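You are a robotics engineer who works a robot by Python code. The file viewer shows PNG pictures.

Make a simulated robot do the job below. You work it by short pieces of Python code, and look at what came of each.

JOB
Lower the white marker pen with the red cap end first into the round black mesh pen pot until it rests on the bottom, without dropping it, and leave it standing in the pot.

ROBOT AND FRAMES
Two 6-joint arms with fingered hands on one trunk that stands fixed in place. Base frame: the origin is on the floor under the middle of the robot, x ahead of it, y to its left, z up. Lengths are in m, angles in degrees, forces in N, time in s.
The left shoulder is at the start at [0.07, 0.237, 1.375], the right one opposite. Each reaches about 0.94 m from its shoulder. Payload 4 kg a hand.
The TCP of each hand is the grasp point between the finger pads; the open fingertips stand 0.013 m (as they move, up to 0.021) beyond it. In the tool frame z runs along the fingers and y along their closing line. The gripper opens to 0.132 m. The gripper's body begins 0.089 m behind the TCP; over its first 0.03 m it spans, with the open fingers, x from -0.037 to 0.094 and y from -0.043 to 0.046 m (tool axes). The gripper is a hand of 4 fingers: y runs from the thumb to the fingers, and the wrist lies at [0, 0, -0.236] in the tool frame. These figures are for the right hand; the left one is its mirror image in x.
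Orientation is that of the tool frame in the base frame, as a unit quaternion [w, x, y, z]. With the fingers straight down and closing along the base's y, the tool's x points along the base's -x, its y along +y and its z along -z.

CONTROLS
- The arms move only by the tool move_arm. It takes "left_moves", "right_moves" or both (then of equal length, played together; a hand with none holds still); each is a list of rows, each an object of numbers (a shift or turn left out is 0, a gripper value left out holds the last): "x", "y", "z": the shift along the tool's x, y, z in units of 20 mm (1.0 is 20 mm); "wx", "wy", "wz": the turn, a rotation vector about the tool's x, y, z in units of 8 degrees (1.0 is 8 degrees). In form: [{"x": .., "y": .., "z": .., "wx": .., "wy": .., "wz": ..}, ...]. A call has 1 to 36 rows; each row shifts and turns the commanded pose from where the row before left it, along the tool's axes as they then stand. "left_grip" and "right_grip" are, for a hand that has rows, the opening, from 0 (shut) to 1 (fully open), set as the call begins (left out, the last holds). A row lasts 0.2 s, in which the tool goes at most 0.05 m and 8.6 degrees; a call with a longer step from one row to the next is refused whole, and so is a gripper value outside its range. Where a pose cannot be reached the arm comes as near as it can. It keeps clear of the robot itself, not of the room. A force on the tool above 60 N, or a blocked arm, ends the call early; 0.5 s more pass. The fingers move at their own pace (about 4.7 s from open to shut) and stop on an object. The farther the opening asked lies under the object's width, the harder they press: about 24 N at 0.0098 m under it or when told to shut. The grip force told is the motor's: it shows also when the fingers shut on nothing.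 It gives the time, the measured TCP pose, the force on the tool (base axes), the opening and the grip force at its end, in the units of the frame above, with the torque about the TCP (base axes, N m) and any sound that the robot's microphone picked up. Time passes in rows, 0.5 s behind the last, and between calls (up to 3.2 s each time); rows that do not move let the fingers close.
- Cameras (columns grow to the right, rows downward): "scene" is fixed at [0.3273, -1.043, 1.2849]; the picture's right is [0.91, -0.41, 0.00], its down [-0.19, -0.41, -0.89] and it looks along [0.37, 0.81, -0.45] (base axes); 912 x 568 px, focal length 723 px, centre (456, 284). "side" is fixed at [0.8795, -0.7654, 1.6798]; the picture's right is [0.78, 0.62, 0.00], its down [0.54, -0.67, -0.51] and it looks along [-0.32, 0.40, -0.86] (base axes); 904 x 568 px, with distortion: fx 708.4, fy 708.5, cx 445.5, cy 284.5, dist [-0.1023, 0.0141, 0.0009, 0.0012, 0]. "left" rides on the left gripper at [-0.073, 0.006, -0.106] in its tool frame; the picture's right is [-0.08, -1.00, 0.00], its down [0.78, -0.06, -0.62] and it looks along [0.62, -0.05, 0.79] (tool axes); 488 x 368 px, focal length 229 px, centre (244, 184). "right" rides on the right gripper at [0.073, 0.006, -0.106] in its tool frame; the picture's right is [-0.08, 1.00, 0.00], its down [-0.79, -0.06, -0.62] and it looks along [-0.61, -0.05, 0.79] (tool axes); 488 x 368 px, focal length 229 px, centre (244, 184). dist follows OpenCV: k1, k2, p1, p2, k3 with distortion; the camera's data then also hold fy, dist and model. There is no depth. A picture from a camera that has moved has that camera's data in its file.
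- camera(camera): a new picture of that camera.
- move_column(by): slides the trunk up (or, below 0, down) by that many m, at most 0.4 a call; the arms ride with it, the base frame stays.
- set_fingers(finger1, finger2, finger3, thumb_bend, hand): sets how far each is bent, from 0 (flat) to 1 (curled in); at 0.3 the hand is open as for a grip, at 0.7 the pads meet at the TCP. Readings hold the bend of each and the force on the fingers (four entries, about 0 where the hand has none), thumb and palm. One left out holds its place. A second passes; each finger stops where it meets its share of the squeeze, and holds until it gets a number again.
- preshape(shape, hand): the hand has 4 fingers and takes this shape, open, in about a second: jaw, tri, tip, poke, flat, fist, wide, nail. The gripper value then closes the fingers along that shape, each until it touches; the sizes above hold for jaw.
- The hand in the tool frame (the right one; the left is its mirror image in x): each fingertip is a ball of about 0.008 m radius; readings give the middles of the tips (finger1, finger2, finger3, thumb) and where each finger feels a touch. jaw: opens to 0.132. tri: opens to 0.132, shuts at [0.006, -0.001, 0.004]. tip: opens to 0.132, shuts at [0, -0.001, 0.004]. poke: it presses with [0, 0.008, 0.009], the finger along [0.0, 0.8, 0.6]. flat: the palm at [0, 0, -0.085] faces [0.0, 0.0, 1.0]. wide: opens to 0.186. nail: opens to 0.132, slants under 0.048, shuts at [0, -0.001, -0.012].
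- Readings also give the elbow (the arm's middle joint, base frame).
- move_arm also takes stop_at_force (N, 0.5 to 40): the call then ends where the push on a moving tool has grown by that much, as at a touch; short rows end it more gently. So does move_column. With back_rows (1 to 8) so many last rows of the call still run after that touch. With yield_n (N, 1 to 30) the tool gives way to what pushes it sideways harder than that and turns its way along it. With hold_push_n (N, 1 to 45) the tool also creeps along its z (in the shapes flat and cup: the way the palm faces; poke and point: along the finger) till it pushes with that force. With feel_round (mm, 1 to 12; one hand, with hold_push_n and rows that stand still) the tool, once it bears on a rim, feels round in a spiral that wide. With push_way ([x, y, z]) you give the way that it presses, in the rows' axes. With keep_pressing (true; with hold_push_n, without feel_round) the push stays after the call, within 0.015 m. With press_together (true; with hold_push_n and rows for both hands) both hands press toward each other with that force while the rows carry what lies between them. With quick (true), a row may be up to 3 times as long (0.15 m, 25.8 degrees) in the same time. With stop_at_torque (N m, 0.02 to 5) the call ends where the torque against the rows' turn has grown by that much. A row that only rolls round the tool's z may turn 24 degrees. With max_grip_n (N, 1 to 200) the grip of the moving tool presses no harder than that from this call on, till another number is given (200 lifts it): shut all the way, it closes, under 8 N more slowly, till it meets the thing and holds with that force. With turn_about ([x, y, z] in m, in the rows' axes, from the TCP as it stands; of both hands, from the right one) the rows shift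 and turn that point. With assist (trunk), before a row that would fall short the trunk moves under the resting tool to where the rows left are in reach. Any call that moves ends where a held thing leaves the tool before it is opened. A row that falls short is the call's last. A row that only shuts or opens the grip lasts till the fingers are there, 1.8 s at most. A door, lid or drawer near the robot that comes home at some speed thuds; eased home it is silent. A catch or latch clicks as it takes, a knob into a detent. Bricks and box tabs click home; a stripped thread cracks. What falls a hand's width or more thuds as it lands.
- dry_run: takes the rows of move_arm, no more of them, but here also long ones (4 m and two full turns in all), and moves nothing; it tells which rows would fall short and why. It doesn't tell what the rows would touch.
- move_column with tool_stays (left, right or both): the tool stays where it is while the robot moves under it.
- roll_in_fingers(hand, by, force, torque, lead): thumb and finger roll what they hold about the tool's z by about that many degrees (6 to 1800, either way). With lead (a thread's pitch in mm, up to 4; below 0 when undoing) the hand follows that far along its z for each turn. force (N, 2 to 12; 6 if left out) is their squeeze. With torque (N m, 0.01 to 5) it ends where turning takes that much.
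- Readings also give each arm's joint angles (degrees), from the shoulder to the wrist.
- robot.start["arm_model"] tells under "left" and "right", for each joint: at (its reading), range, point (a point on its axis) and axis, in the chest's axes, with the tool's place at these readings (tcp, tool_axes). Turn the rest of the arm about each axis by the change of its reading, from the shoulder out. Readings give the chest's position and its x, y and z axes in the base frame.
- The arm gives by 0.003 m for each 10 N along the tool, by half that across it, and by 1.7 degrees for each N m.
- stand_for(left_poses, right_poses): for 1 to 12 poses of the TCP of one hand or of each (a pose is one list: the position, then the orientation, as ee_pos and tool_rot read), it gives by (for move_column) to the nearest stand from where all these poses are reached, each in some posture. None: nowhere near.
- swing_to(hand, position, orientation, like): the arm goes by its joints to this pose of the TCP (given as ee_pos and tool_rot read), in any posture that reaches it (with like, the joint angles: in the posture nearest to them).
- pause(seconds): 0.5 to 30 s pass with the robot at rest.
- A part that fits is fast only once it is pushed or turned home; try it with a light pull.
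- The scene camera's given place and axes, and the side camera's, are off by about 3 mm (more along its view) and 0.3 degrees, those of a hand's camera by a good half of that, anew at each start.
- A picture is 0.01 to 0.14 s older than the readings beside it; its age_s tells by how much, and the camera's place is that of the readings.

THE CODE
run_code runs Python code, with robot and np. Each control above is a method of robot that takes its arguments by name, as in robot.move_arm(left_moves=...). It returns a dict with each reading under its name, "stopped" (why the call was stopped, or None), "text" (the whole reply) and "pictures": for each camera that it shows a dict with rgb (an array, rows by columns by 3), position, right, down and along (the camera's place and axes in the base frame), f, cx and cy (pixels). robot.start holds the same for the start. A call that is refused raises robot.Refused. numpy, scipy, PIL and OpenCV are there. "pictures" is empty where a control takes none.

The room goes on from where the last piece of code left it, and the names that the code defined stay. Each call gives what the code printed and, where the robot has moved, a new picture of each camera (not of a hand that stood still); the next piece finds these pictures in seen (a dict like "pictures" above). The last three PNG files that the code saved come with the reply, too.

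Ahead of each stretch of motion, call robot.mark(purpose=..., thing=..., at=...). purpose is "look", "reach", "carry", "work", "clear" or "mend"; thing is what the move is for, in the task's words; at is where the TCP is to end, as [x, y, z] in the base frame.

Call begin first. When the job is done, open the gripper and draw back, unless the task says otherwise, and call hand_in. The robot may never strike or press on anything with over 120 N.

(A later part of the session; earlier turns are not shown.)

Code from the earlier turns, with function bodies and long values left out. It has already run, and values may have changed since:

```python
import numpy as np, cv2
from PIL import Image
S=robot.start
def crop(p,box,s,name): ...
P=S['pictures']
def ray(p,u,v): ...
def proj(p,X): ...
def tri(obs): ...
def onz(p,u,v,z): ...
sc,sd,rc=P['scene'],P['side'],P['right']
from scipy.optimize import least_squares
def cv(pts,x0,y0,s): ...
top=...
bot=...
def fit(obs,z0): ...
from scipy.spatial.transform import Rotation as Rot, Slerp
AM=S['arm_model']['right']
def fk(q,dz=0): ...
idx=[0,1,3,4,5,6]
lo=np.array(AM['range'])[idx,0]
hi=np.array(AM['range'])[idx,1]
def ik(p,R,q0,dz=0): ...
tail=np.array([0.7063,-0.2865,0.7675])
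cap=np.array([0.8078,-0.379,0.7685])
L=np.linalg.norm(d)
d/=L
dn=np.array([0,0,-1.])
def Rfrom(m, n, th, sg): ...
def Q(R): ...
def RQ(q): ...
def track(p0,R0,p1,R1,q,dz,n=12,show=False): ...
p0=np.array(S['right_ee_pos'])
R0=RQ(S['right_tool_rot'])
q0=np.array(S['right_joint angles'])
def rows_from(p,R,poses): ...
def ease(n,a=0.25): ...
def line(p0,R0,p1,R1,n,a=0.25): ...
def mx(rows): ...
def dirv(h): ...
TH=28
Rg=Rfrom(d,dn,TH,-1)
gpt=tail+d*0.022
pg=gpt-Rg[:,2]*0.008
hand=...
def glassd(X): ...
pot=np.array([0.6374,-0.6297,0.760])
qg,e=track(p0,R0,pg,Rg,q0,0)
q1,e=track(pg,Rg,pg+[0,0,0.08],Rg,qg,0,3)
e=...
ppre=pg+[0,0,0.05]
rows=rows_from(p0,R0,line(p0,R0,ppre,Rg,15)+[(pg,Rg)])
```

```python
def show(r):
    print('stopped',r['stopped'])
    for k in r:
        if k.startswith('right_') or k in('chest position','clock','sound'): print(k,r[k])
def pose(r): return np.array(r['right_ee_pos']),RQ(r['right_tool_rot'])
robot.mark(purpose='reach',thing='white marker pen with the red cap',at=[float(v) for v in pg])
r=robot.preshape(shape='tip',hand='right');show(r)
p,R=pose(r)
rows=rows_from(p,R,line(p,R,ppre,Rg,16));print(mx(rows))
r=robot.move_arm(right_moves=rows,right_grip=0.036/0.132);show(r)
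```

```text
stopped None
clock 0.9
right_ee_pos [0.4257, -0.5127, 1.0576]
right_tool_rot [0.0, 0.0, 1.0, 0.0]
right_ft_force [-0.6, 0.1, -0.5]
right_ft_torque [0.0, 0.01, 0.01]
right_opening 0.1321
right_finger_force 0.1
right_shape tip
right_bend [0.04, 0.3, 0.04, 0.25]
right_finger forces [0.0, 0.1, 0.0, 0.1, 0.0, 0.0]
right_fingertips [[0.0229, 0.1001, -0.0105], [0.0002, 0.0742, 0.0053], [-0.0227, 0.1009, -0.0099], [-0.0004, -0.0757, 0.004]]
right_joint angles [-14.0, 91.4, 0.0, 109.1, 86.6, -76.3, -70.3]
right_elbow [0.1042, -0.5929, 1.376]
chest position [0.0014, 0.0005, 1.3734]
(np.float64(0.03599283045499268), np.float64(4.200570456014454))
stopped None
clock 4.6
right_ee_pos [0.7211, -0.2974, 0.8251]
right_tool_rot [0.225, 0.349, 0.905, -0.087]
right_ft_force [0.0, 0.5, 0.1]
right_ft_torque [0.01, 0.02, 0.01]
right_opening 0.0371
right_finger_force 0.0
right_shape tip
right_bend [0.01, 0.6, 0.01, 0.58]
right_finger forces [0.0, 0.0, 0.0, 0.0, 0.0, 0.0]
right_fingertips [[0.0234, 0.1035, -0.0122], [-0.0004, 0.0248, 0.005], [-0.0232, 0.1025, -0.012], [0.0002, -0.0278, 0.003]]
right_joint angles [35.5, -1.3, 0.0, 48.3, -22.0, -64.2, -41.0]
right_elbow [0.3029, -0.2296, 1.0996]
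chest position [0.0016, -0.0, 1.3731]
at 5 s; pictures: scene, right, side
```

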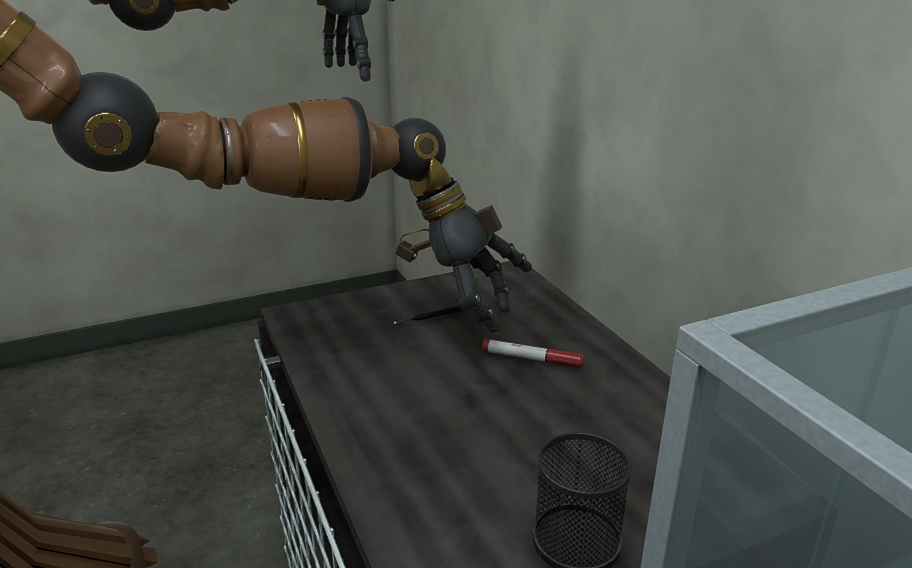

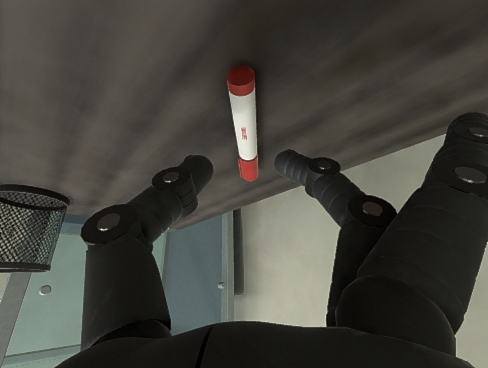

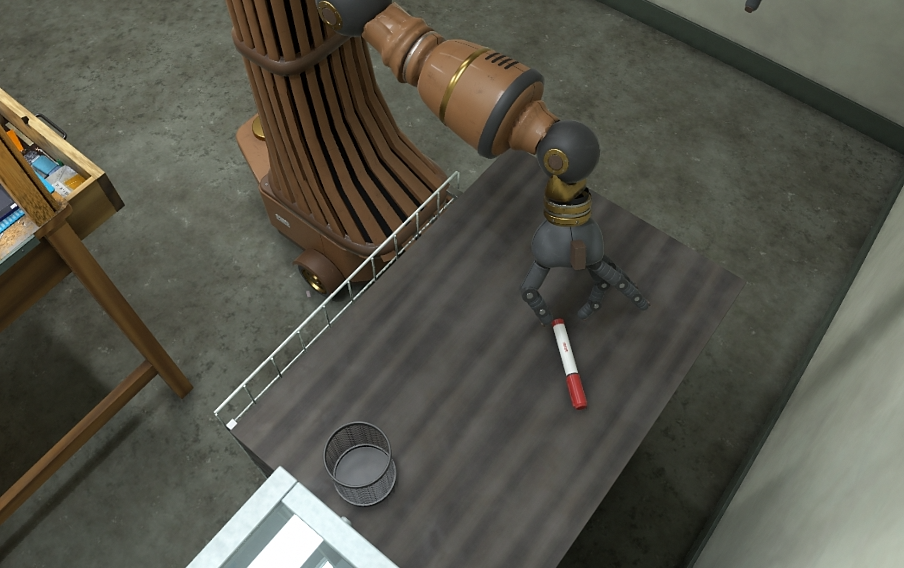

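```python
h1=seen['right'];print({a:b for a,b in h1.items() if a!='rgb'})
crop(h1,(180,50,310,200),7,'a.png')
crop(seen['side'],(505,230,665,360),6,'b.png')
crop(seen['scene'],(430,220,600,380),6,'c.png')
print(proj(h1,[tail,cap]), (proj(h1,[tail,cap])-[180,50])*7)
p,R=pose(r);tips=np.array(r['right_fingertips'])@R.T+p
print(tips)
print('tips hand',(proj(h1,tips)-[180,50])*7)
print('tips side',(proj(sd,tips)-[505,230])*6)
print('tips scene',(proj(sc,tips)-[430,220])*6)
print(ppre,p)
```

```text
{'position': array([ 0.6405, -0.2166,  0.8844]), 'right': array([0.7221, 0.6908, 0.0356]), 'down': array([ 0.2574, -0.3162,  0.9131]), 'along': array([ 0.6421, -0.6502, -0.4061]), 'f': 229.1, 'cx': 244.0, 'cy': 184.0, 'age_s': 0.093}
[[235.6368  69.2535]
 [247.9599 173.9454]] [[389.4579 134.7742]
 [475.719  867.6176]]
[[ 0.771  -0.203   0.8249]
 [ 0.7397 -0.2808  0.8209]
 [ 0.801  -0.2314  0.8465]
 [ 0.7033 -0.3188  0.8224]]
tips hand [[2090.6407  532.7174]
 [ 753.7577  789.4603]
 [1753.9069 1080.8794]
 [ 114.5544  839.0815]]
tips side [[775.7652 340.3132]
 [482.6775 503.0593]
 [846.3742 447.0077]
 [260.3952 526.7835]]
tips scene [[397.9832 316.712 ]
 [431.5394 494.6116]
 [566.9857 259.7806]
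 [363.4067 597.2864]]
[ 0.7198 -0.2988  0.8246] [ 0.7211 -0.2974  0.8251]
at 5 s; pictures: a.png, b.png, c.png
```

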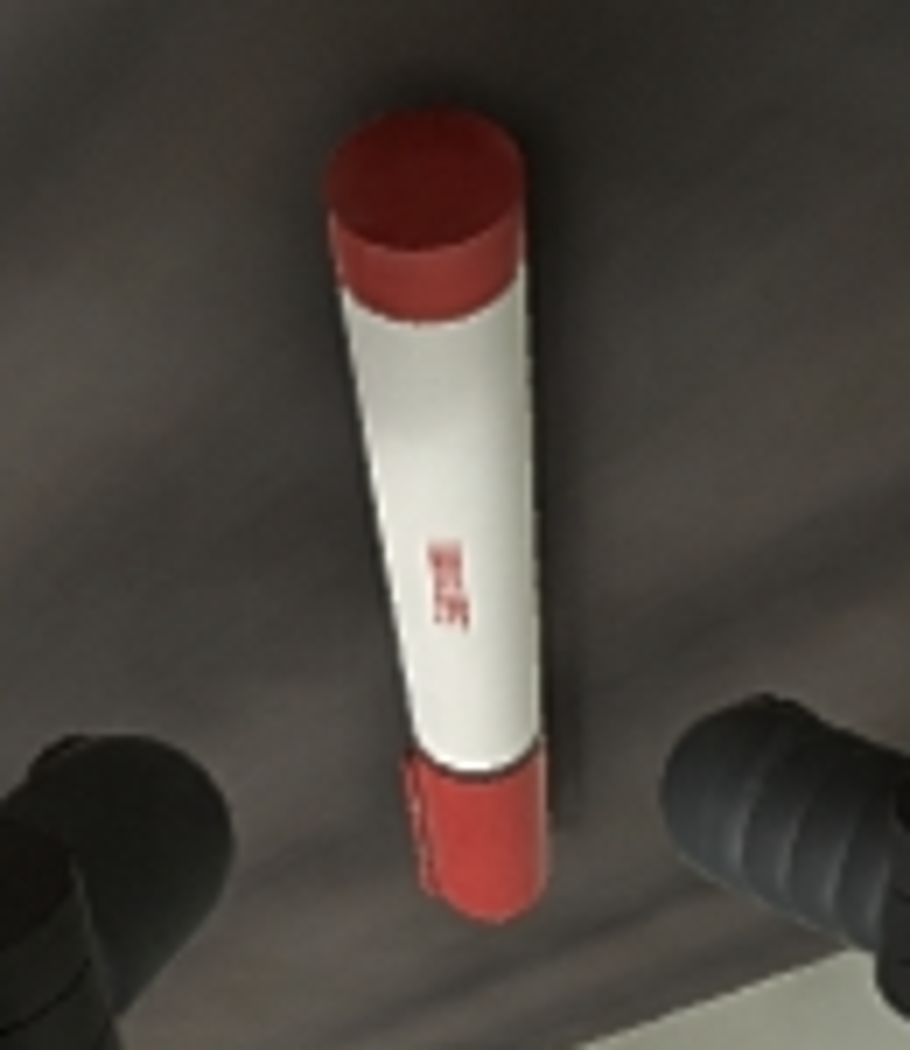

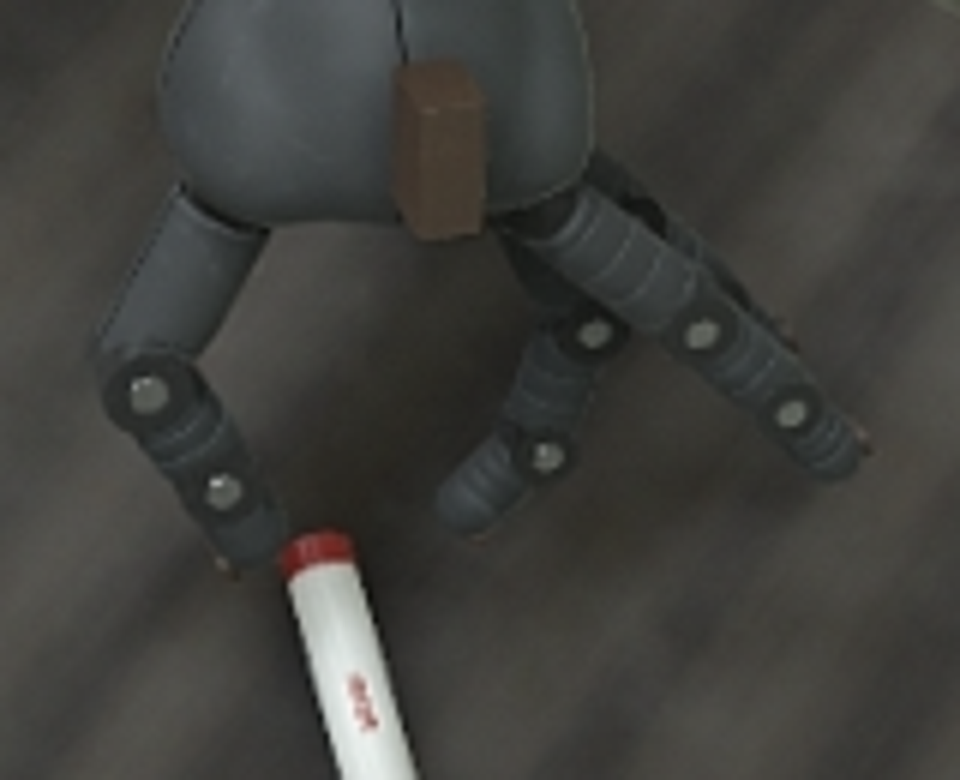

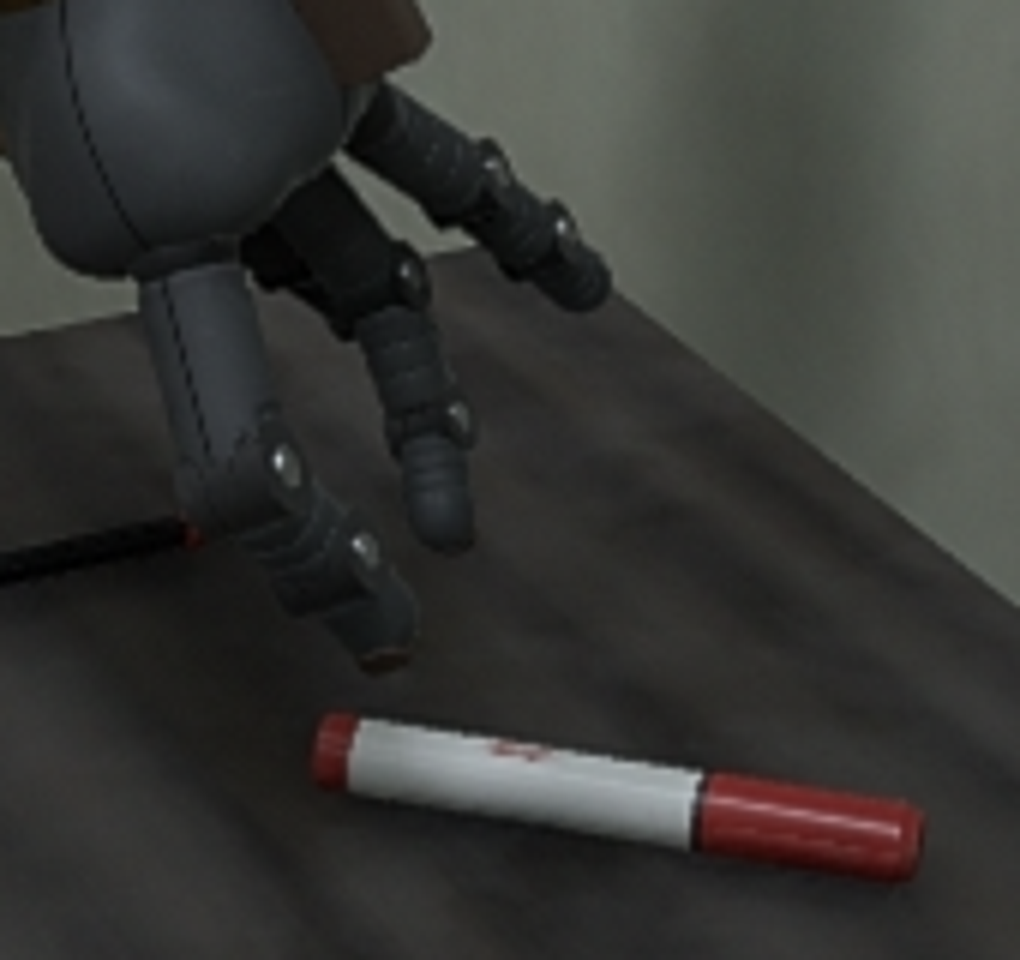

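```python
def cor(p,du,dv):
    q=dict(p);q['cx']=p['cx']+du;q['cy']=p['cy']+dv;return q
sc2=cor(sc,2.3,4.1);sd2=cor(sd,-2.3,0.2)
t3=tri([(sc2,470+102/8,320+198/8),(sd2,520+298/8,305+128/8),(h1,180+425/7,50+177/7)]);print(t3)
c3=tri([(sc2,470+906/8,320+323/8),(sd2,520+487/8,305+818/8),(h1,180+493/7,50+875/7)]);print(c3)
print(tri([(sc2,470+102/8,320+198/8),(sd2,520+298/8,305+128/8)]),tri([(sc2,470+906/8,320+323/8),(sd2,520+487/8,305+818/8)]))
print('diam',(525-326)/7/229.1*((t3[0]-h1['position'])@h1['along']))
print('corner',tri([(sc2,261.5,310.5),(sd2,512.5,144)]),tri([(sc2,467,306.5),(sd2,614,279.5)]))
dd=c3[0]-t3[0];print(np.linalg.norm(dd),np.degrees(np.arctan2(dd[1],dd[0])),np.degrees(np.arctan2(d[1],d[0])))
```

```text
(array([ 0.7079, -0.2852,  0.771 ]), [0.0016, 0.0009, 0.0012])
(array([ 0.8085, -0.376 ,  0.7712]), [0.0006, 0.0004, 0.0004])
(array([ 0.7074, -0.2846,  0.7699]), [0.001, 0.001]) (array([ 0.8083, -0.3767,  0.7723]), [0.0001, 0.0001])
diam 0.016614177858048904
corner (array([ 0.4525, -0.04  ,  0.7593]), [0.0004, 0.0004]) (array([ 0.7355, -0.1714,  0.7682]), [0.0002, 0.0002])
0.1355729547837811 -42.06188895974922 -42.34385279604292
at 5 s; pictures: none, as the robot has not moved
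```

```python
tail=np.array([0.7078,-0.2851,0.770]);cap=np.array([0.8085,-0.376,0.771]);d=cap-tail;d[2]=0;L=np.linalg.norm(d);d/=L
Rg=Rfrom(d,dn,TH,-1);gpt=tail+0.023*d;off=np.array([0,-0.001,0.004]);pg=gpt-Rg@off;print(pg)
p,R=pose(r)
hs=[0.044,0.034,0.024,0.016,0.010,0.006,0.004,0.003,0.002,0.001,0,-0.001,-0.002,-0.003,-0.004,-0.005]
poses=[]
for i,hh in enumerate(hs):
    s=min(1,(i+1)/3);q=pg+[0,0,hh];q[:2]=p[:2]+(pg[:2]-p[:2])*s;poses.append((q,R))
robot.mark(purpose='reach',thing='white marker pen with the red cap',at=[float(v) for v in pg])
r=robot.move_arm(right_moves=rows_from(p,R,poses),stop_at_force=2.5);print(r['text'])
p,R=pose(r);print(np.array(r['right_fingertips'])@R.T+p)
```

```text
[ 0.7241 -0.2985  0.7735]
clock: 7.7
left_ee_pos: [0.699, 0.2362, 1.0559]
left_tool_rot: [0.0, 0.001, 1.0, 0.0]
left_ft_force: [-1.1, -0.2, 0.3]
left_ft_torque: [0.02, -0.02, 0.0]
left_opening: 0.1317
left_finger_force: 0.1
left_shape: jaw
left_bend: [0.3, 0.3, 0.3, 0.3]
left_finger forces: [0.0, 0.0, 0.1, 0.1, 0.0, 0.0]
left_fingertips: [[-0.0225, 0.0744, 0.0051], [-0.0001, 0.0741, 0.0044], [0.0232, 0.0733, 0.0054], [0.0005, -0.0767, 0.0043]]
left_joint angles: [52.7, 0.0, 0.0, 61.2, 0.0, -113.9, 90.0]
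left_elbow: [0.3746, 0.2358, 1.1809]
right_ee_pos: [0.723, -0.3014, 0.7768]
right_tool_rot: [0.225, 0.349, 0.905, -0.088]
right_ft_force: [-1.5, -0.9, 1.1]
right_ft_torque: [-0.02, 0.03, -0.01]
right_opening: 0.0359
right_finger_force: 0.1
right_shape: tip
right_bend: [0.01, 0.59, 0.01, 0.59]
right_finger forces: [0.1, 0.0, 0.0, 0.0, 1.4, 0.0]
right_fingertips: [[0.0234, 0.1035, -0.0122], [0.0003, 0.0262, 0.0047], [-0.0232, 0.1025, -0.012], [0.0009, -0.0284, 0.0038]]
right_touch: [-, -, -, [0.0055, -0.0311, 0.0152]]
right_joint angles: [40.6, -1.0, 0.0, 30.8, -24.6, -52.9, -35.4]
right_elbow: [0.3267, -0.2306, 1.1237]
right joints allow a turn about the tool's z of: [200.0, -130.0]
trunk travel left (down, up): [-0.858, 0.082]
chest position: [0.0001, -0.0001, 1.3756]
chest axes: [[1.0, -0.0012, -0.0006], [0.0012, 1.0, -0.0002], [0.0006, 0.0002, 1.0]]
stopped in row 9 (right hand): the force on the tool changed by as much as was asked; the commanded pose now lies on the row's line, as far along as the tool got
[[ 0.773  -0.207   0.7764]
 [ 0.742  -0.2833  0.7724]
 [ 0.8029 -0.2354  0.7981]
 [ 0.7046 -0.3231  0.7731]]
at 8 s; pictures: scene, right, side
```

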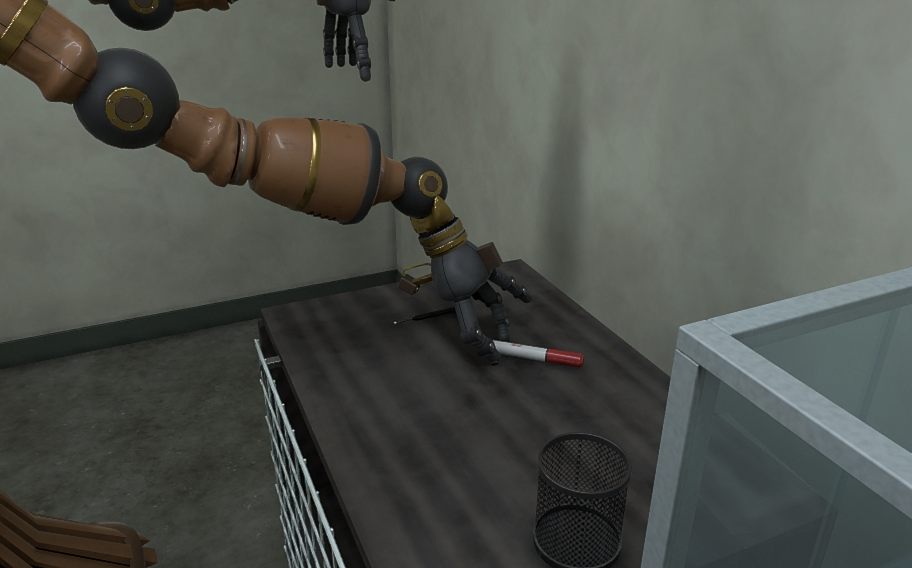

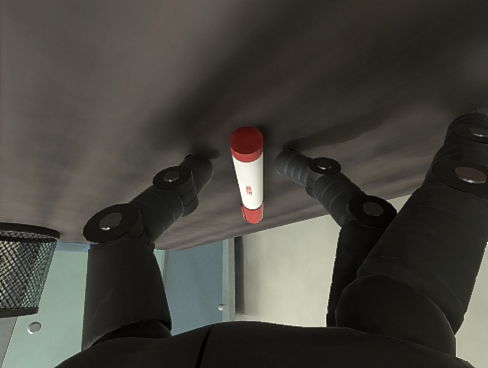

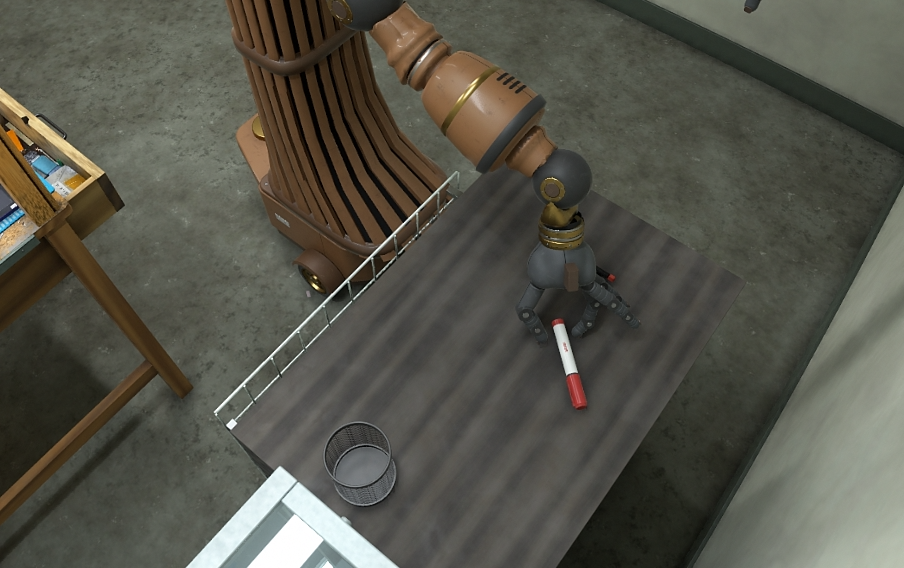

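```python
h2=seen['right']
robot.mark(purpose='reach',thing='white marker pen with the red cap',at=[0.7245,-0.300,0.7765])
rows=[dict(y=0.05),dict(y=0.05)]+[dict(x=0)]*5
r=robot.move_arm(right_moves=rows,right_grip=0.0,max_grip_n=14);show(r)
print(r['text'].splitlines()[-1])
h3=robot.camera(camera='right')['pictures']['right']
crop(h2,(170,110,330,240),6,'a.png');crop(h3,(170,110,330,240),6,'b.png')
```

```text
stopped None
clock 10.8
right_ee_pos [0.724, -0.2984, 0.776]
right_tool_rot [0.225, 0.352, 0.905, -0.084]
right_ft_force [0.6, 0.2, 3.1]
right_mean force [0.19, 0.68, 2.4]
right_ft_torque [0.28, -0.11, 0.02]
right_opening 0.0136
right_finger_force 14.4
right_shape tip
right_bend [0.18, 0.67, 0.27, 0.66]
right_finger forces [3.3, 10.7, 0.1, 0.0, 10.7, 0.0]
right_fingertips [[0.023, 0.0872, 0.0002], [0.0008, 0.0137, 0.0047], [-0.0232, 0.0767, 0.003], [0.0, -0.0145, 0.003]]
right_touch [[0.0259, 0.0868, 0.0047], [0.001, 0.008, 0.0061], None, [0.0011, -0.0082, 0.0048]]
right_joint angles [41.1, -1.0, 0.0, 29.9, -24.3, -52.1, -35.2]
right_elbow [0.3311, -0.2294, 1.1278]
chest position [-0.0001, -0.0001, 1.3756]
chest axes: [[1.0, 0.0001, -0.0001], [-0.0001, 1.0, -0.0002], [0.0001, 0.0002, 1.0]]
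at 11 s; pictures: scene, right, side, a.png, b.png
```

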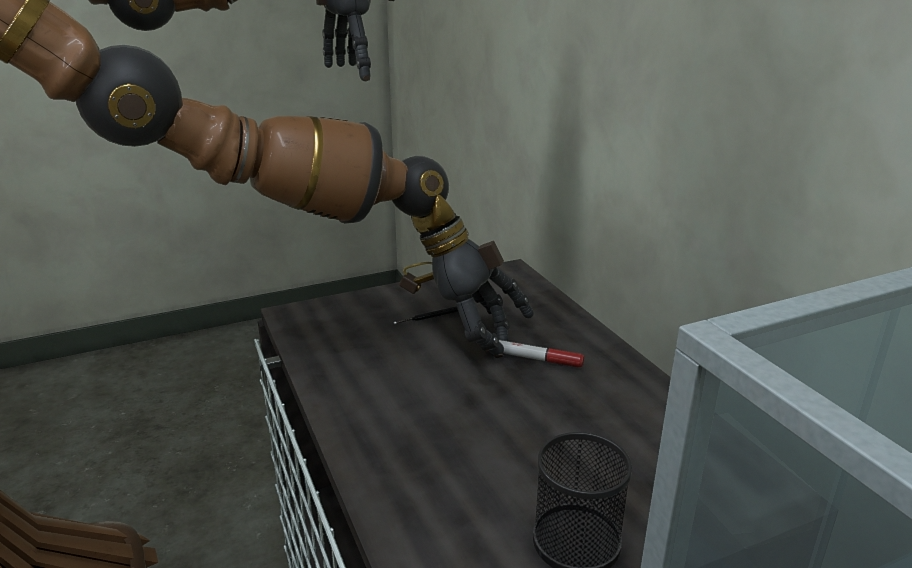

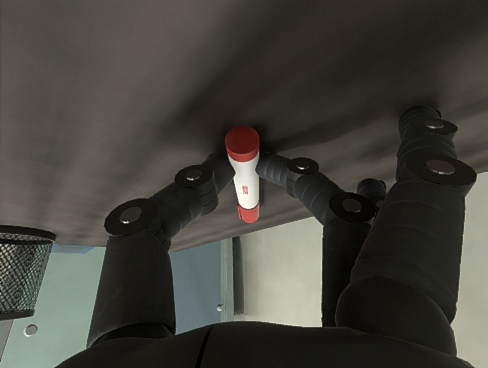

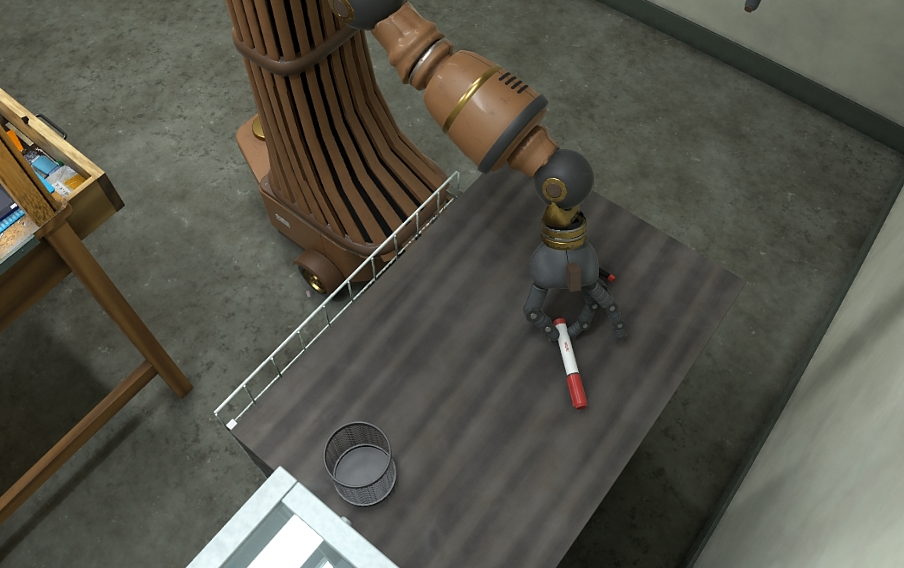

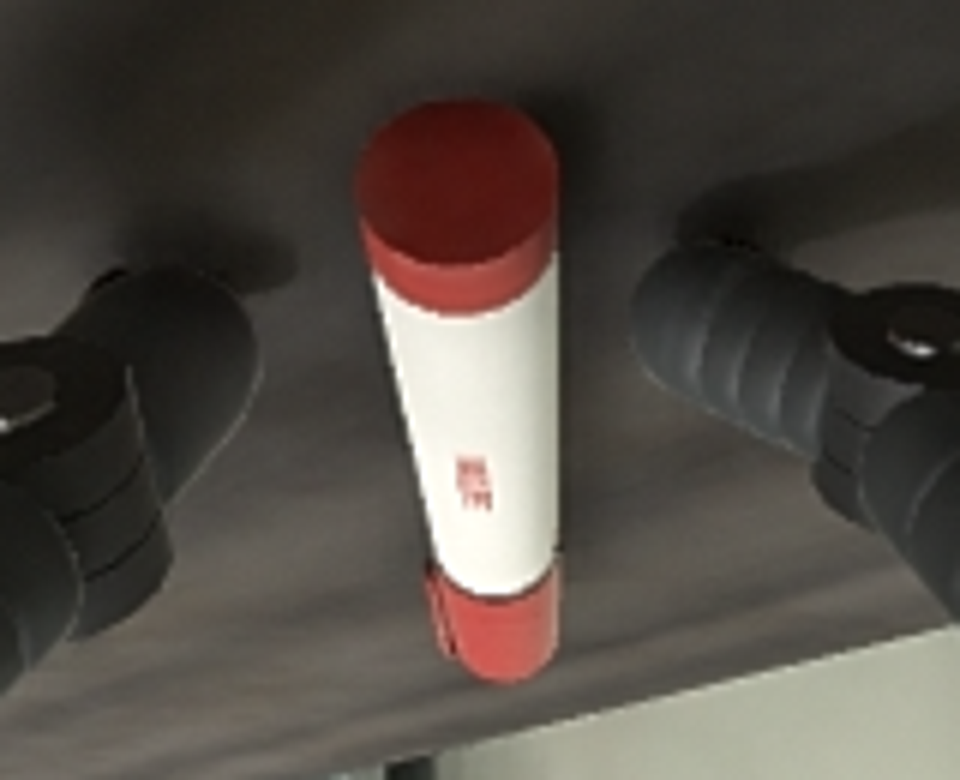

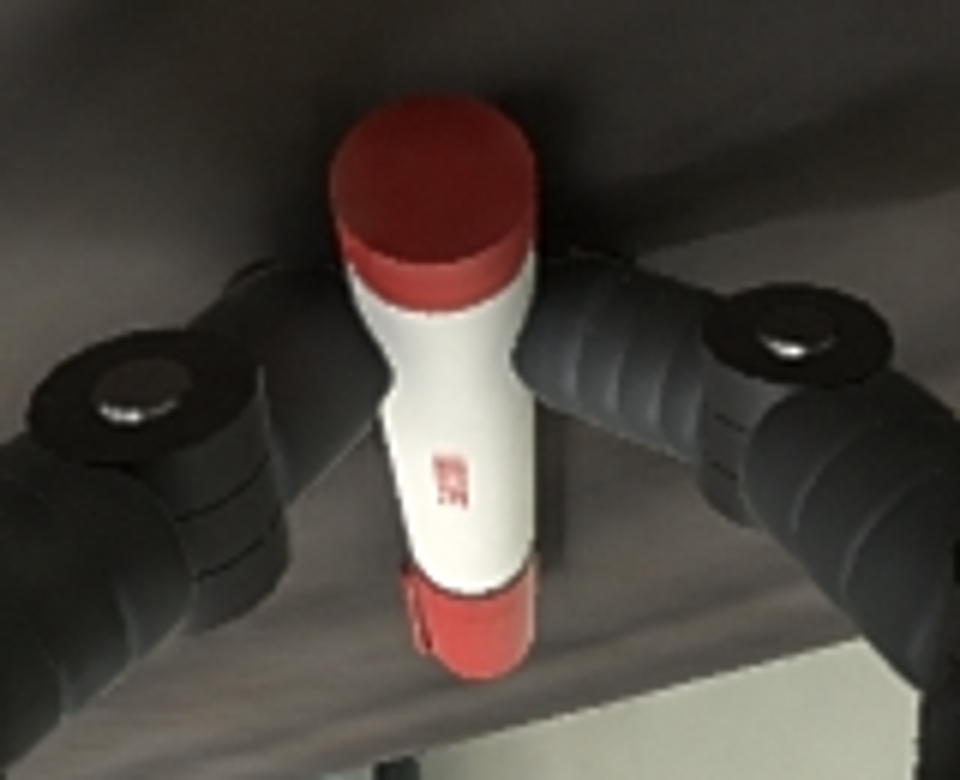

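```python
rr=robot.camera(camera='right');print(rr.keys());print(rr['text'])
crop(seen['side'],(505,250,665,420),6,'a.png')
crop(seen['scene'],(430,240,600,380),6,'b.png')
Image.fromarray(rr['pictures']['right']['rgb']).save('c.png')
```

```text
dict_keys(['stopped', 'text', 'taken', 'pictures'])
taken
at 11 s; pictures: a.png, b.png, c.png
```

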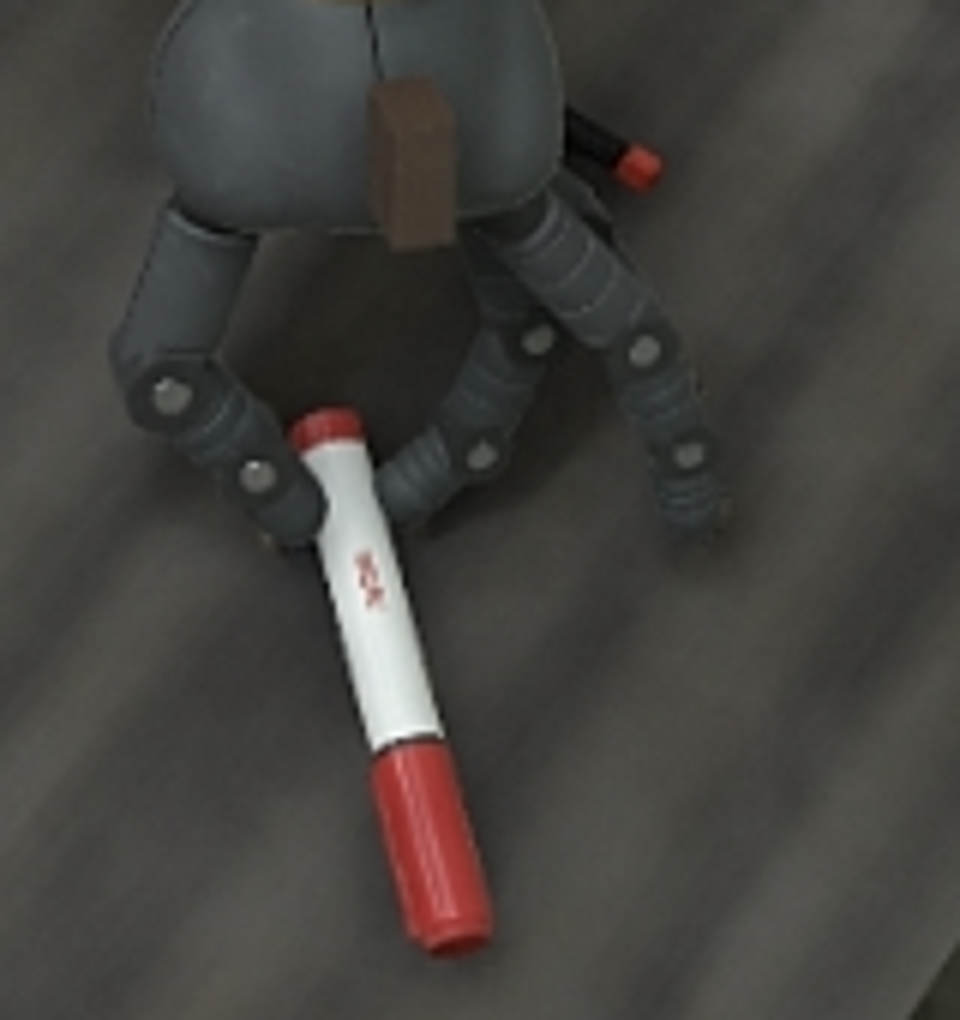

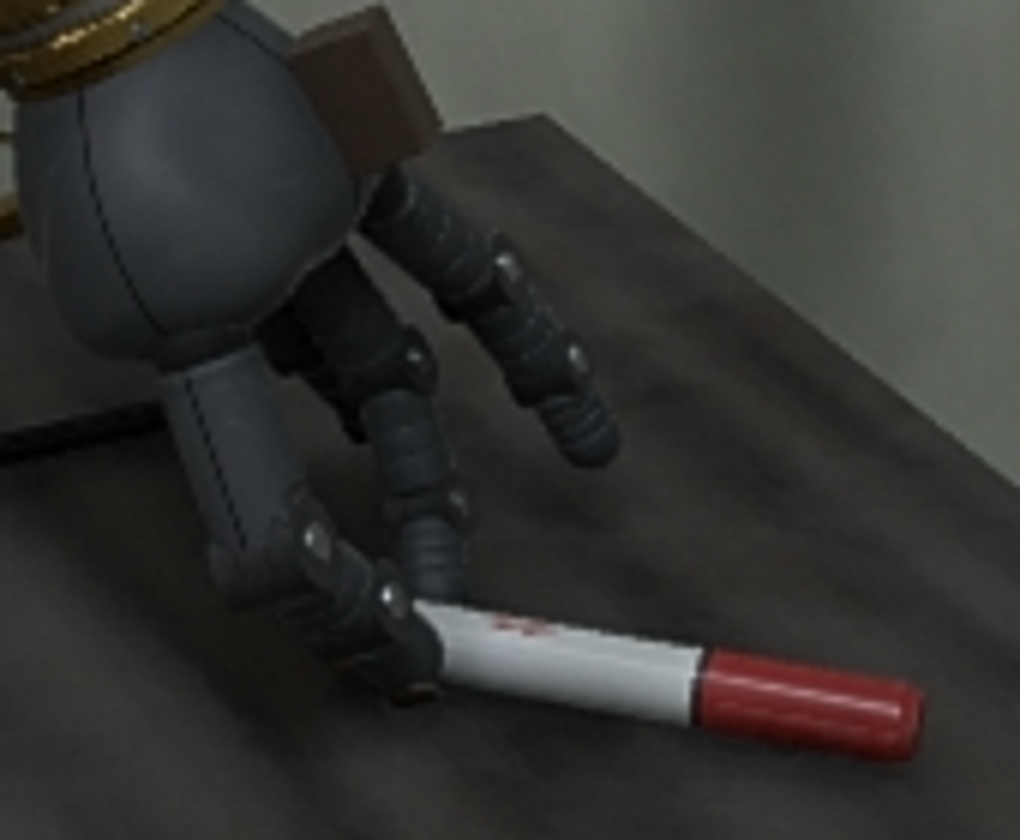

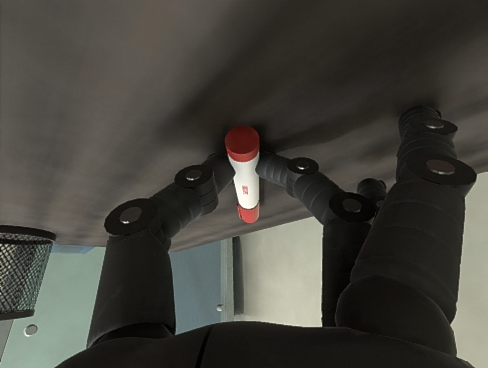

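```python
p,R=pose(r);pgr,Rgr=p,R
robot.mark(purpose='carry',thing='white marker pen with the red cap',at=[float(v) for v in p+[0,0,0.06]])
poses=[(p+[0,0,hh],R) for hh in (0.003,0.009,0.017,0.027,0.039,0.051,0.06)]
r=robot.move_arm(right_moves=rows_from(p,R,poses));show(r)
h4=robot.camera(camera='right')['pictures']['right']
crop(h4,(170,110,330,240),6,'b.png')
```

```text
stopped None
clock 12.8
right_ee_pos [0.7237, -0.299, 0.8366]
right_tool_rot [0.224, 0.349, 0.906, -0.087]
right_ft_force [-0.1, 0.7, 0.6]
right_ft_torque [-0.01, 0.01, -0.02]
right_opening 0.0143
right_finger_force 6.1
right_shape tip
right_bend [0.27, 0.67, 0.26, 0.66]
right_finger forces [0.0, 5.0, 0.0, 0.0, 5.2, 0.0]
right_fingertips [[0.0236, 0.0782, 0.0036], [0.0003, 0.0133, 0.005], [-0.0231, 0.0786, 0.0045], [-0.0002, -0.0152, 0.0031]]
right_touch [None, [0.0009, 0.0077, 0.0057], None, [0.0008, -0.0084, 0.0053]]
right_joint angles [35.6, -1.3, 0.0, 50.2, -21.6, -66.1, -41.9]
right_elbow [0.3037, -0.2304, 1.1]
chest position [-0.0001, -0.0004, 1.3756]
at 13 s; pictures: scene, right, side, b.png
```

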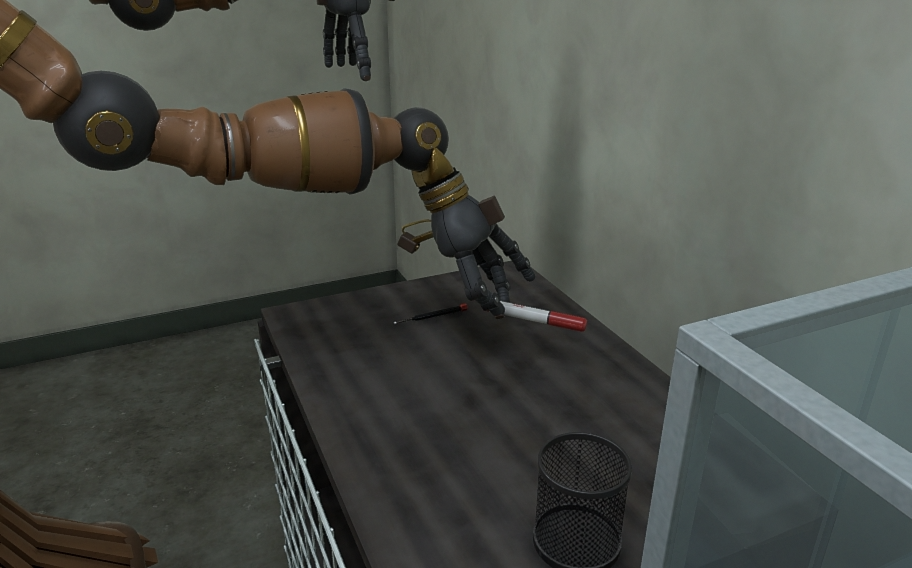

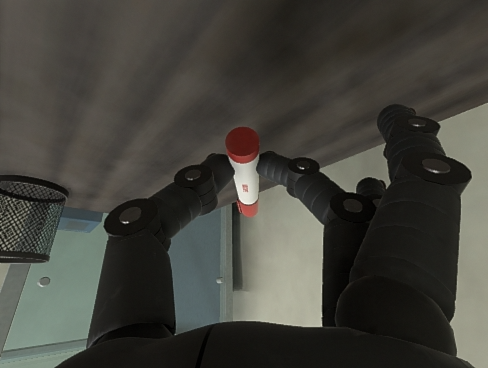

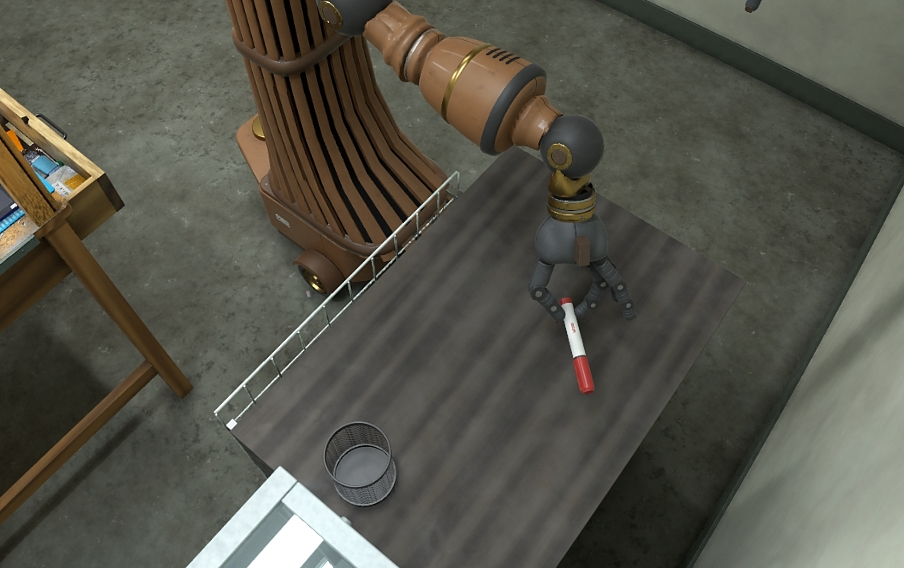

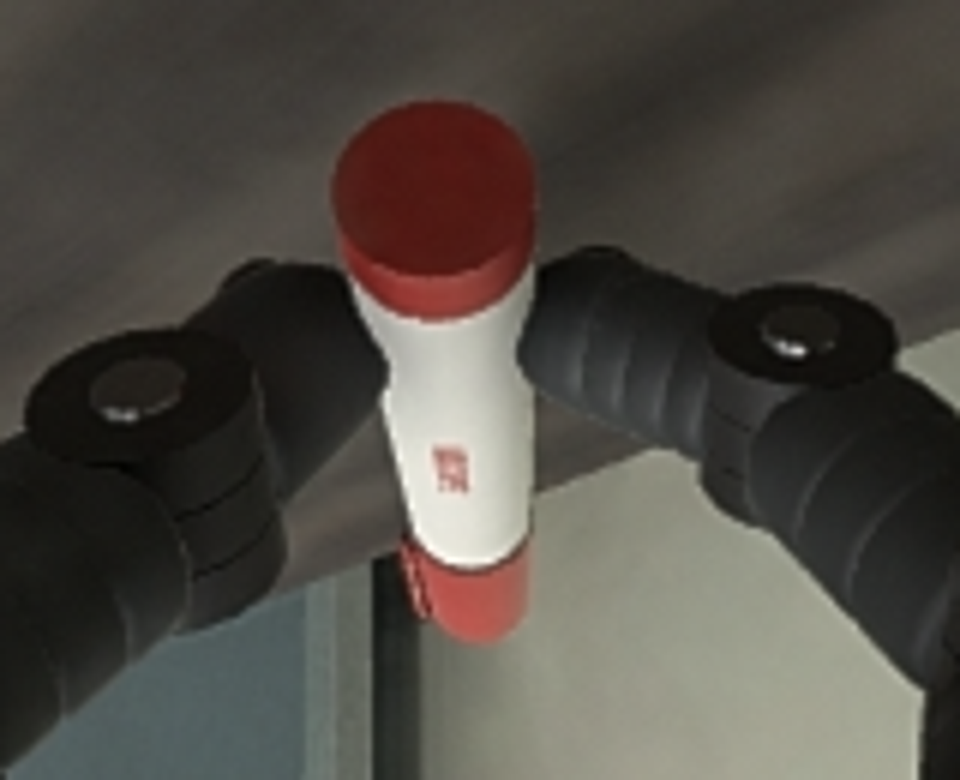

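```python
def redblob(pic,box):
    x0,y0,x1,y1=box;a=pic['rgb'][y0:y1,x0:x1].astype(float)
    w=np.clip(a[...,0]-(a[...,1]+a[...,2])/2,0,None);m=(w>30).astype(np.uint8)
    n,lab,st,ce=cv2.connectedComponentsWithStats(m)
    return [(int(st[i,4]),ce[i]+[x0+.5,y0+.5]) for i in np.argsort(-st[:,4]) if i>0 and st[i,4]>8]
def fix(pic,ref): q=dict(ref);q['rgb']=pic['rgb'];return q
a0=redblob(sc,(470,320,600,385));b0=redblob(sd,(520,305,620,420))
cm0=tri([(sc2,*a0[0][1]),(sd2,*b0[0][1])]);print('cap mid at start',cm0,(cm0[0]-tail)@d)
s1=robot.camera(camera='scene')['pictures']['scene'];s2=robot.camera(camera='side')['pictures']['side'];h5=robot.camera(camera='right')['pictures']['right']
a1=redblob(s1,(520,290,620,350));b1=redblob(s2,(550,290,610,410))
cm1=tri([(sc2,*a1[0][1]),(sd2,*b1[0][1])]);print(cm1)
print(redblob(h4,(200,100,300,250)),redblob(h5,(200,100,300,250)))
p,R=pose(r)
g_t=np.array([0.001,-0.0005,0.0065]);cm_t=R.T@(cm1[0]-p);m_t=cm_t-g_t;print(cm_t,np.linalg.norm(m_t));m_t/=np.linalg.norm(m_t);print(m_t,np.degrees(np.arcsin(m_t[2])))
sg=(pgr+Rgr@g_t-tail)@d;print('grip from tail',sg,L)
tip_t=g_t+m_t*(L-sg);tail_t=g_t-m_t*sg
print((proj(h4,[p+R@tail_t,p+R@tip_t])-[170,110])*6)
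TH2=np.degrees(np.arcsin(m_t[2]))
h,ld,lean=316,45,13
Rl=Rot.from_rotvec(np.cross([0,0,1],dirv(h+ld))*np.radians(lean)).as_matrix()
Rf=Rl@Rfrom(dn,dirv(h),TH2,-1)
print('pot',fit([(sd2,top[0][1]),(sc2,top[1][1]),top[2]],0.86),fit([(sd2,bot[0][1]),(sc2,bot[1][1]),bot[2]],0.76)[0])
print(np.degrees(Rot.from_matrix(R.T@Rf).as_rotvec()))
```

```text
cap mid at start (array([ 0.7907, -0.3609,  0.772 ]), [0.0005, 0.0005]) 0.11235116229864994
(array([ 0.7909, -0.36  ,  0.8267]), [0.0005, 0.0005])
[(1023, array([242.5538, 145.1413])), (260, array([248.0731, 209.1   ])), (35, array([245.3286, 187.9857]))] [(1010, array([242.695 , 145.1337])), (251, array([247.8546, 209.245 ])), (31, array([245.4355, 188.1774]))]
[-0.0756 -0.0001  0.0511] 0.08862937211150242
[-0.8642  0.0044  0.5032] 30.211254431199094
grip from tail 0.02307934936230503 0.13565876307854202
[[409.3325 205.0371]
 [484.0515 615.1879]]
pot (array([ 0.6383, -0.6277,  0.8551,  0.0397]), array([-0.0009,  0.0008, -0.0002,  0.0009,  0.0018, -0.0001, -0.0011,
        0.0008,  0.0025,  0.0005,  0.0004, -0.0009, -0.0005,  0.0012,
       -0.    , -0.0009,  0.0002, -0.0046])) [ 0.6379 -0.6267  0.7656  0.0395]
[-34.2739 -11.8185 171.3309]
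at 13 s; pictures: none, as the robot has not moved
```

```python
pot=np.array([0.638,-0.6275,0.762]);RIM=0.855
tipf=pot+0.004*dirv(h+ld)+[0,0,0.002];pf=tipf-Rf@tip_t;pab=pf+[0,0,RIM+0.022-tipf[2]];print(pf,pab)
hand=np.array([[x,y,z] for x in(-.023,.023) for y,z in [(0.04,-.08),(0.07,-.045),(0.078,0.005),(0.09,0),(0.103,-.012)]]+[[0,y,z] for y,z in [(-.03,.008),(.03,.008),(-.05,-.04),(.055,-.04)]]+[[.09,y,-.105] for y in(-.015,.025)]+[[-.06,0,-.1],[-.06,0,-.13]])
n=28;sl=Slerp([0,1],Rot.from_matrix([R,Rf]));poses=[]
for s in ease(n,0.2):
    q=p+(pab-p)*s;q[2]=p[2]+(pab[2]-p[2])*np.sin(min(s,1)*np.pi*0.56)/np.sin(np.pi*0.56)
    poses.append((q,sl(min(s,1)).as_matrix()))
qq=np.array(r['right_joint angles'])
for q,Rq in poses:
    qq,e=ik(q,Rq,qq);H=hand@Rq.T+q;t=q+Rq@tip_t
    print(np.round(qq),round(e,4),'tip',t,'dpot',round(np.hypot(*(t-pot)[:2]),3),'glass',round(glassd(np.vstack([H,t])),3),'low',round(H[:,2].min(),3))
H=hand@Rf.T+pf;print('final glass',glassd(H));print(np.c_[H,np.hypot(*(H-pot)[:,:2].T)])
rows=rows_from(p,R,poses);print(mx(rows))
print(robot.dry_run(right_moves=rows_from(p,R,poses+[((pf+pab)/2,Rf),(pf,Rf)]))['text'])
```

```text
[ 0.6636 -0.6227  0.877 ] [ 0.6636 -0.6227  0.99  ]
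[ 35.  -1.   0.  51. -21. -66. -42.] 0.0 tip [ 0.8078 -0.378   0.8268] dpot 0.302 glass 0.326 low 0.823
[ 35.  -1.   0.  53. -20. -67. -40.] 0.0 tip [ 0.805  -0.384   0.8303] dpot 0.295 glass 0.32 low 0.828
[ 33.   0.   0.  55. -19. -67. -38.] 0.0 tip [ 0.8003 -0.394   0.836 ] dpot 0.284 glass 0.31 low 0.837
[ 32.   1.   0.  58. -17. -68. -35.] 0.0 tip [ 0.7934 -0.4077  0.8437] dpot 0.269 glass 0.296 low 0.843
[ 31.   3.   0.  62. -15. -69. -30.] 0.0 tip [ 0.7841 -0.4247  0.8528] dpot 0.25 glass 0.279 low 0.851
[ 29.   5.   0.  66. -13. -69. -24.] 0.0 tip [ 0.7722 -0.4446  0.8631] dpot 0.227 glass 0.259 low 0.861
[ 28.   6.   0.  70. -11. -70. -17.] 0.0 tip [ 0.7596 -0.4638  0.8723] dpot 0.204 glass 0.24 low 0.87
[ 26.   8.   0.  73.  -9. -70. -10.] 0.0 tip [ 0.7469 -0.4817  0.8804] dpot 0.182 glass 0.222 low 0.879
[ 25.  10.   0.  76.  -7. -70.  -3.] 0.0 tip [ 0.734  -0.4984  0.8873] dpot 0.161 glass 0.206 low 0.889
[ 24.  12.   0.  78.  -5. -69.   4.] 0.0 tip [ 0.7213 -0.5137  0.893 ] dpot 0.141 glass 0.19 low 0.898
[ 23.  14.   0.  80.  -4. -69.  12.] 0.0 tip [ 0.7089 -0.5277  0.8975] dpot 0.122 glass 0.176 low 0.906
[ 22.  16.   0.  82.  -3. -69.  20.] 0.0 tip [ 0.697  -0.5403  0.9009] dpot 0.105 glass 0.164 low 0.915
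[ 21.  18.   0.  83.  -3. -68.  28.] 0.0 tip [ 0.6858 -0.5517  0.9032] dpot 0.09 glass 0.152 low 0.923
[ 21.  19.   0.  84.  -2. -67.  36.] 0.0 tip [ 0.6754 -0.5618  0.9046] dpot 0.076 glass 0.142 low 0.931
[ 20.  21.   0.  85.  -2. -67.  44.] 0.0 tip [ 0.666  -0.5707  0.905 ] dpot 0.063 glass 0.133 low 0.938
[ 19.  23.   0.  86.  -2. -66.  53.] 0.0 tip [ 0.6576 -0.5786  0.9045] dpot 0.053 glass 0.125 low 0.945
[ 19.  24.   0.  86.  -2. -66.  61.] 0.0 tip [ 0.6505 -0.5855  0.9033] dpot 0.044 glass 0.118 low 0.952
[ 19.  25.   0.  86.  -3. -65.  69.] 0.0 tip [ 0.6446 -0.5917  0.9015] dpot 0.036 glass 0.102 low 0.958
[ 19.  27.   0.  85.  -4. -65.  78.] 0.0 tip [ 0.6401 -0.5972  0.8991] dpot 0.03 glass 0.085 low 0.963
[ 19.  28.   0.  85.  -4. -65.  86.] 0.0 tip [ 0.6369 -0.6022  0.8962] dpot 0.025 glass 0.071 low 0.968
[ 19.  29.   0.  84.  -5. -65.  94.] 0.0 tip [ 0.6351 -0.6069  0.8929] dpot 0.021 glass 0.06 low 0.972
[ 19.  29.   0.  83.  -5. -65. 102.] 0.0 tip [ 0.6347 -0.6114  0.8894] dpot 0.016 glass 0.051 low 0.975
[ 20.  30.   0.  82.  -6. -64. 110.] 0.0 tip [ 0.6356 -0.616   0.8857] dpot 0.012 glass 0.037 low 0.978
[ 20.  31.   0.  80.  -6. -64. 117.] 0.0 tip [ 0.6372 -0.6199  0.8826] dpot 0.008 glass 0.027 low 0.979
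[ 21.  31.   0.  79.  -7. -64. 121.] 0.0 tip [ 0.639  -0.6231  0.8802] dpot 0.005 glass 0.023 low 0.98
[ 21.  32.   0.  78.  -7. -64. 125.] 0.0 tip [ 0.6406 -0.6254  0.8784] dpot 0.003 glass 0.021 low 0.98
[ 21.  32.   0.  78.  -7. -64. 127.] 0.0 tip [ 0.6416 -0.6269  0.8774] dpot 0.004 glass 0.019 low 0.98
[ 21.  32.   0.  77.  -7. -64. 128.] 0.0 tip [ 0.642  -0.6274  0.877 ] dpot 0.004 glass 0.019 low 0.98
final glass 0.0191057086662604
[[ 0.5845 -0.5953  0.9161  0.0624]
 [ 0.5814 -0.638   0.8989  0.0575]
 [ 0.6007 -0.6739  0.8688  0.0595]
 [ 0.5901 -0.6795  0.8738  0.0707]
 [ 0.5754 -0.6816  0.8834  0.0827]
 [ 0.6097 -0.6112  0.9511  0.0327]
 [ 0.6066 -0.6539  0.9339  0.041 ]
 [ 0.6258 -0.6898  0.9038  0.0635]
 [ 0.6153 -0.6954  0.9089  0.0716]
 [ 0.6006 -0.6975  0.9185  0.0794]
 [ 0.6878 -0.606   0.8672  0.0543]
 [ 0.6472 -0.6491  0.8768  0.0235]
 [ 0.6777 -0.5627  0.8942  0.076 ]
 [ 0.6066 -0.6382  0.9109  0.0331]
 [ 0.6712 -0.5798  1.0091  0.0581]
 [ 0.6442 -0.6086  1.0155  0.0199]
 [ 0.5815 -0.5417  0.8941  0.1028]
 [ 0.5667 -0.5236  0.9129  0.126 ]]
(np.float64(0.01879197417712369), np.float64(7.80810692525677))
every row is in reach
right fingertips at the last pose, as now bent (base frame): [[0.624, -0.688, 0.904], [0.655, -0.635, 0.876], [0.599, -0.672, 0.869], [0.674, -0.613, 0.872]]
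at 13 s; pictures: scene, side
```

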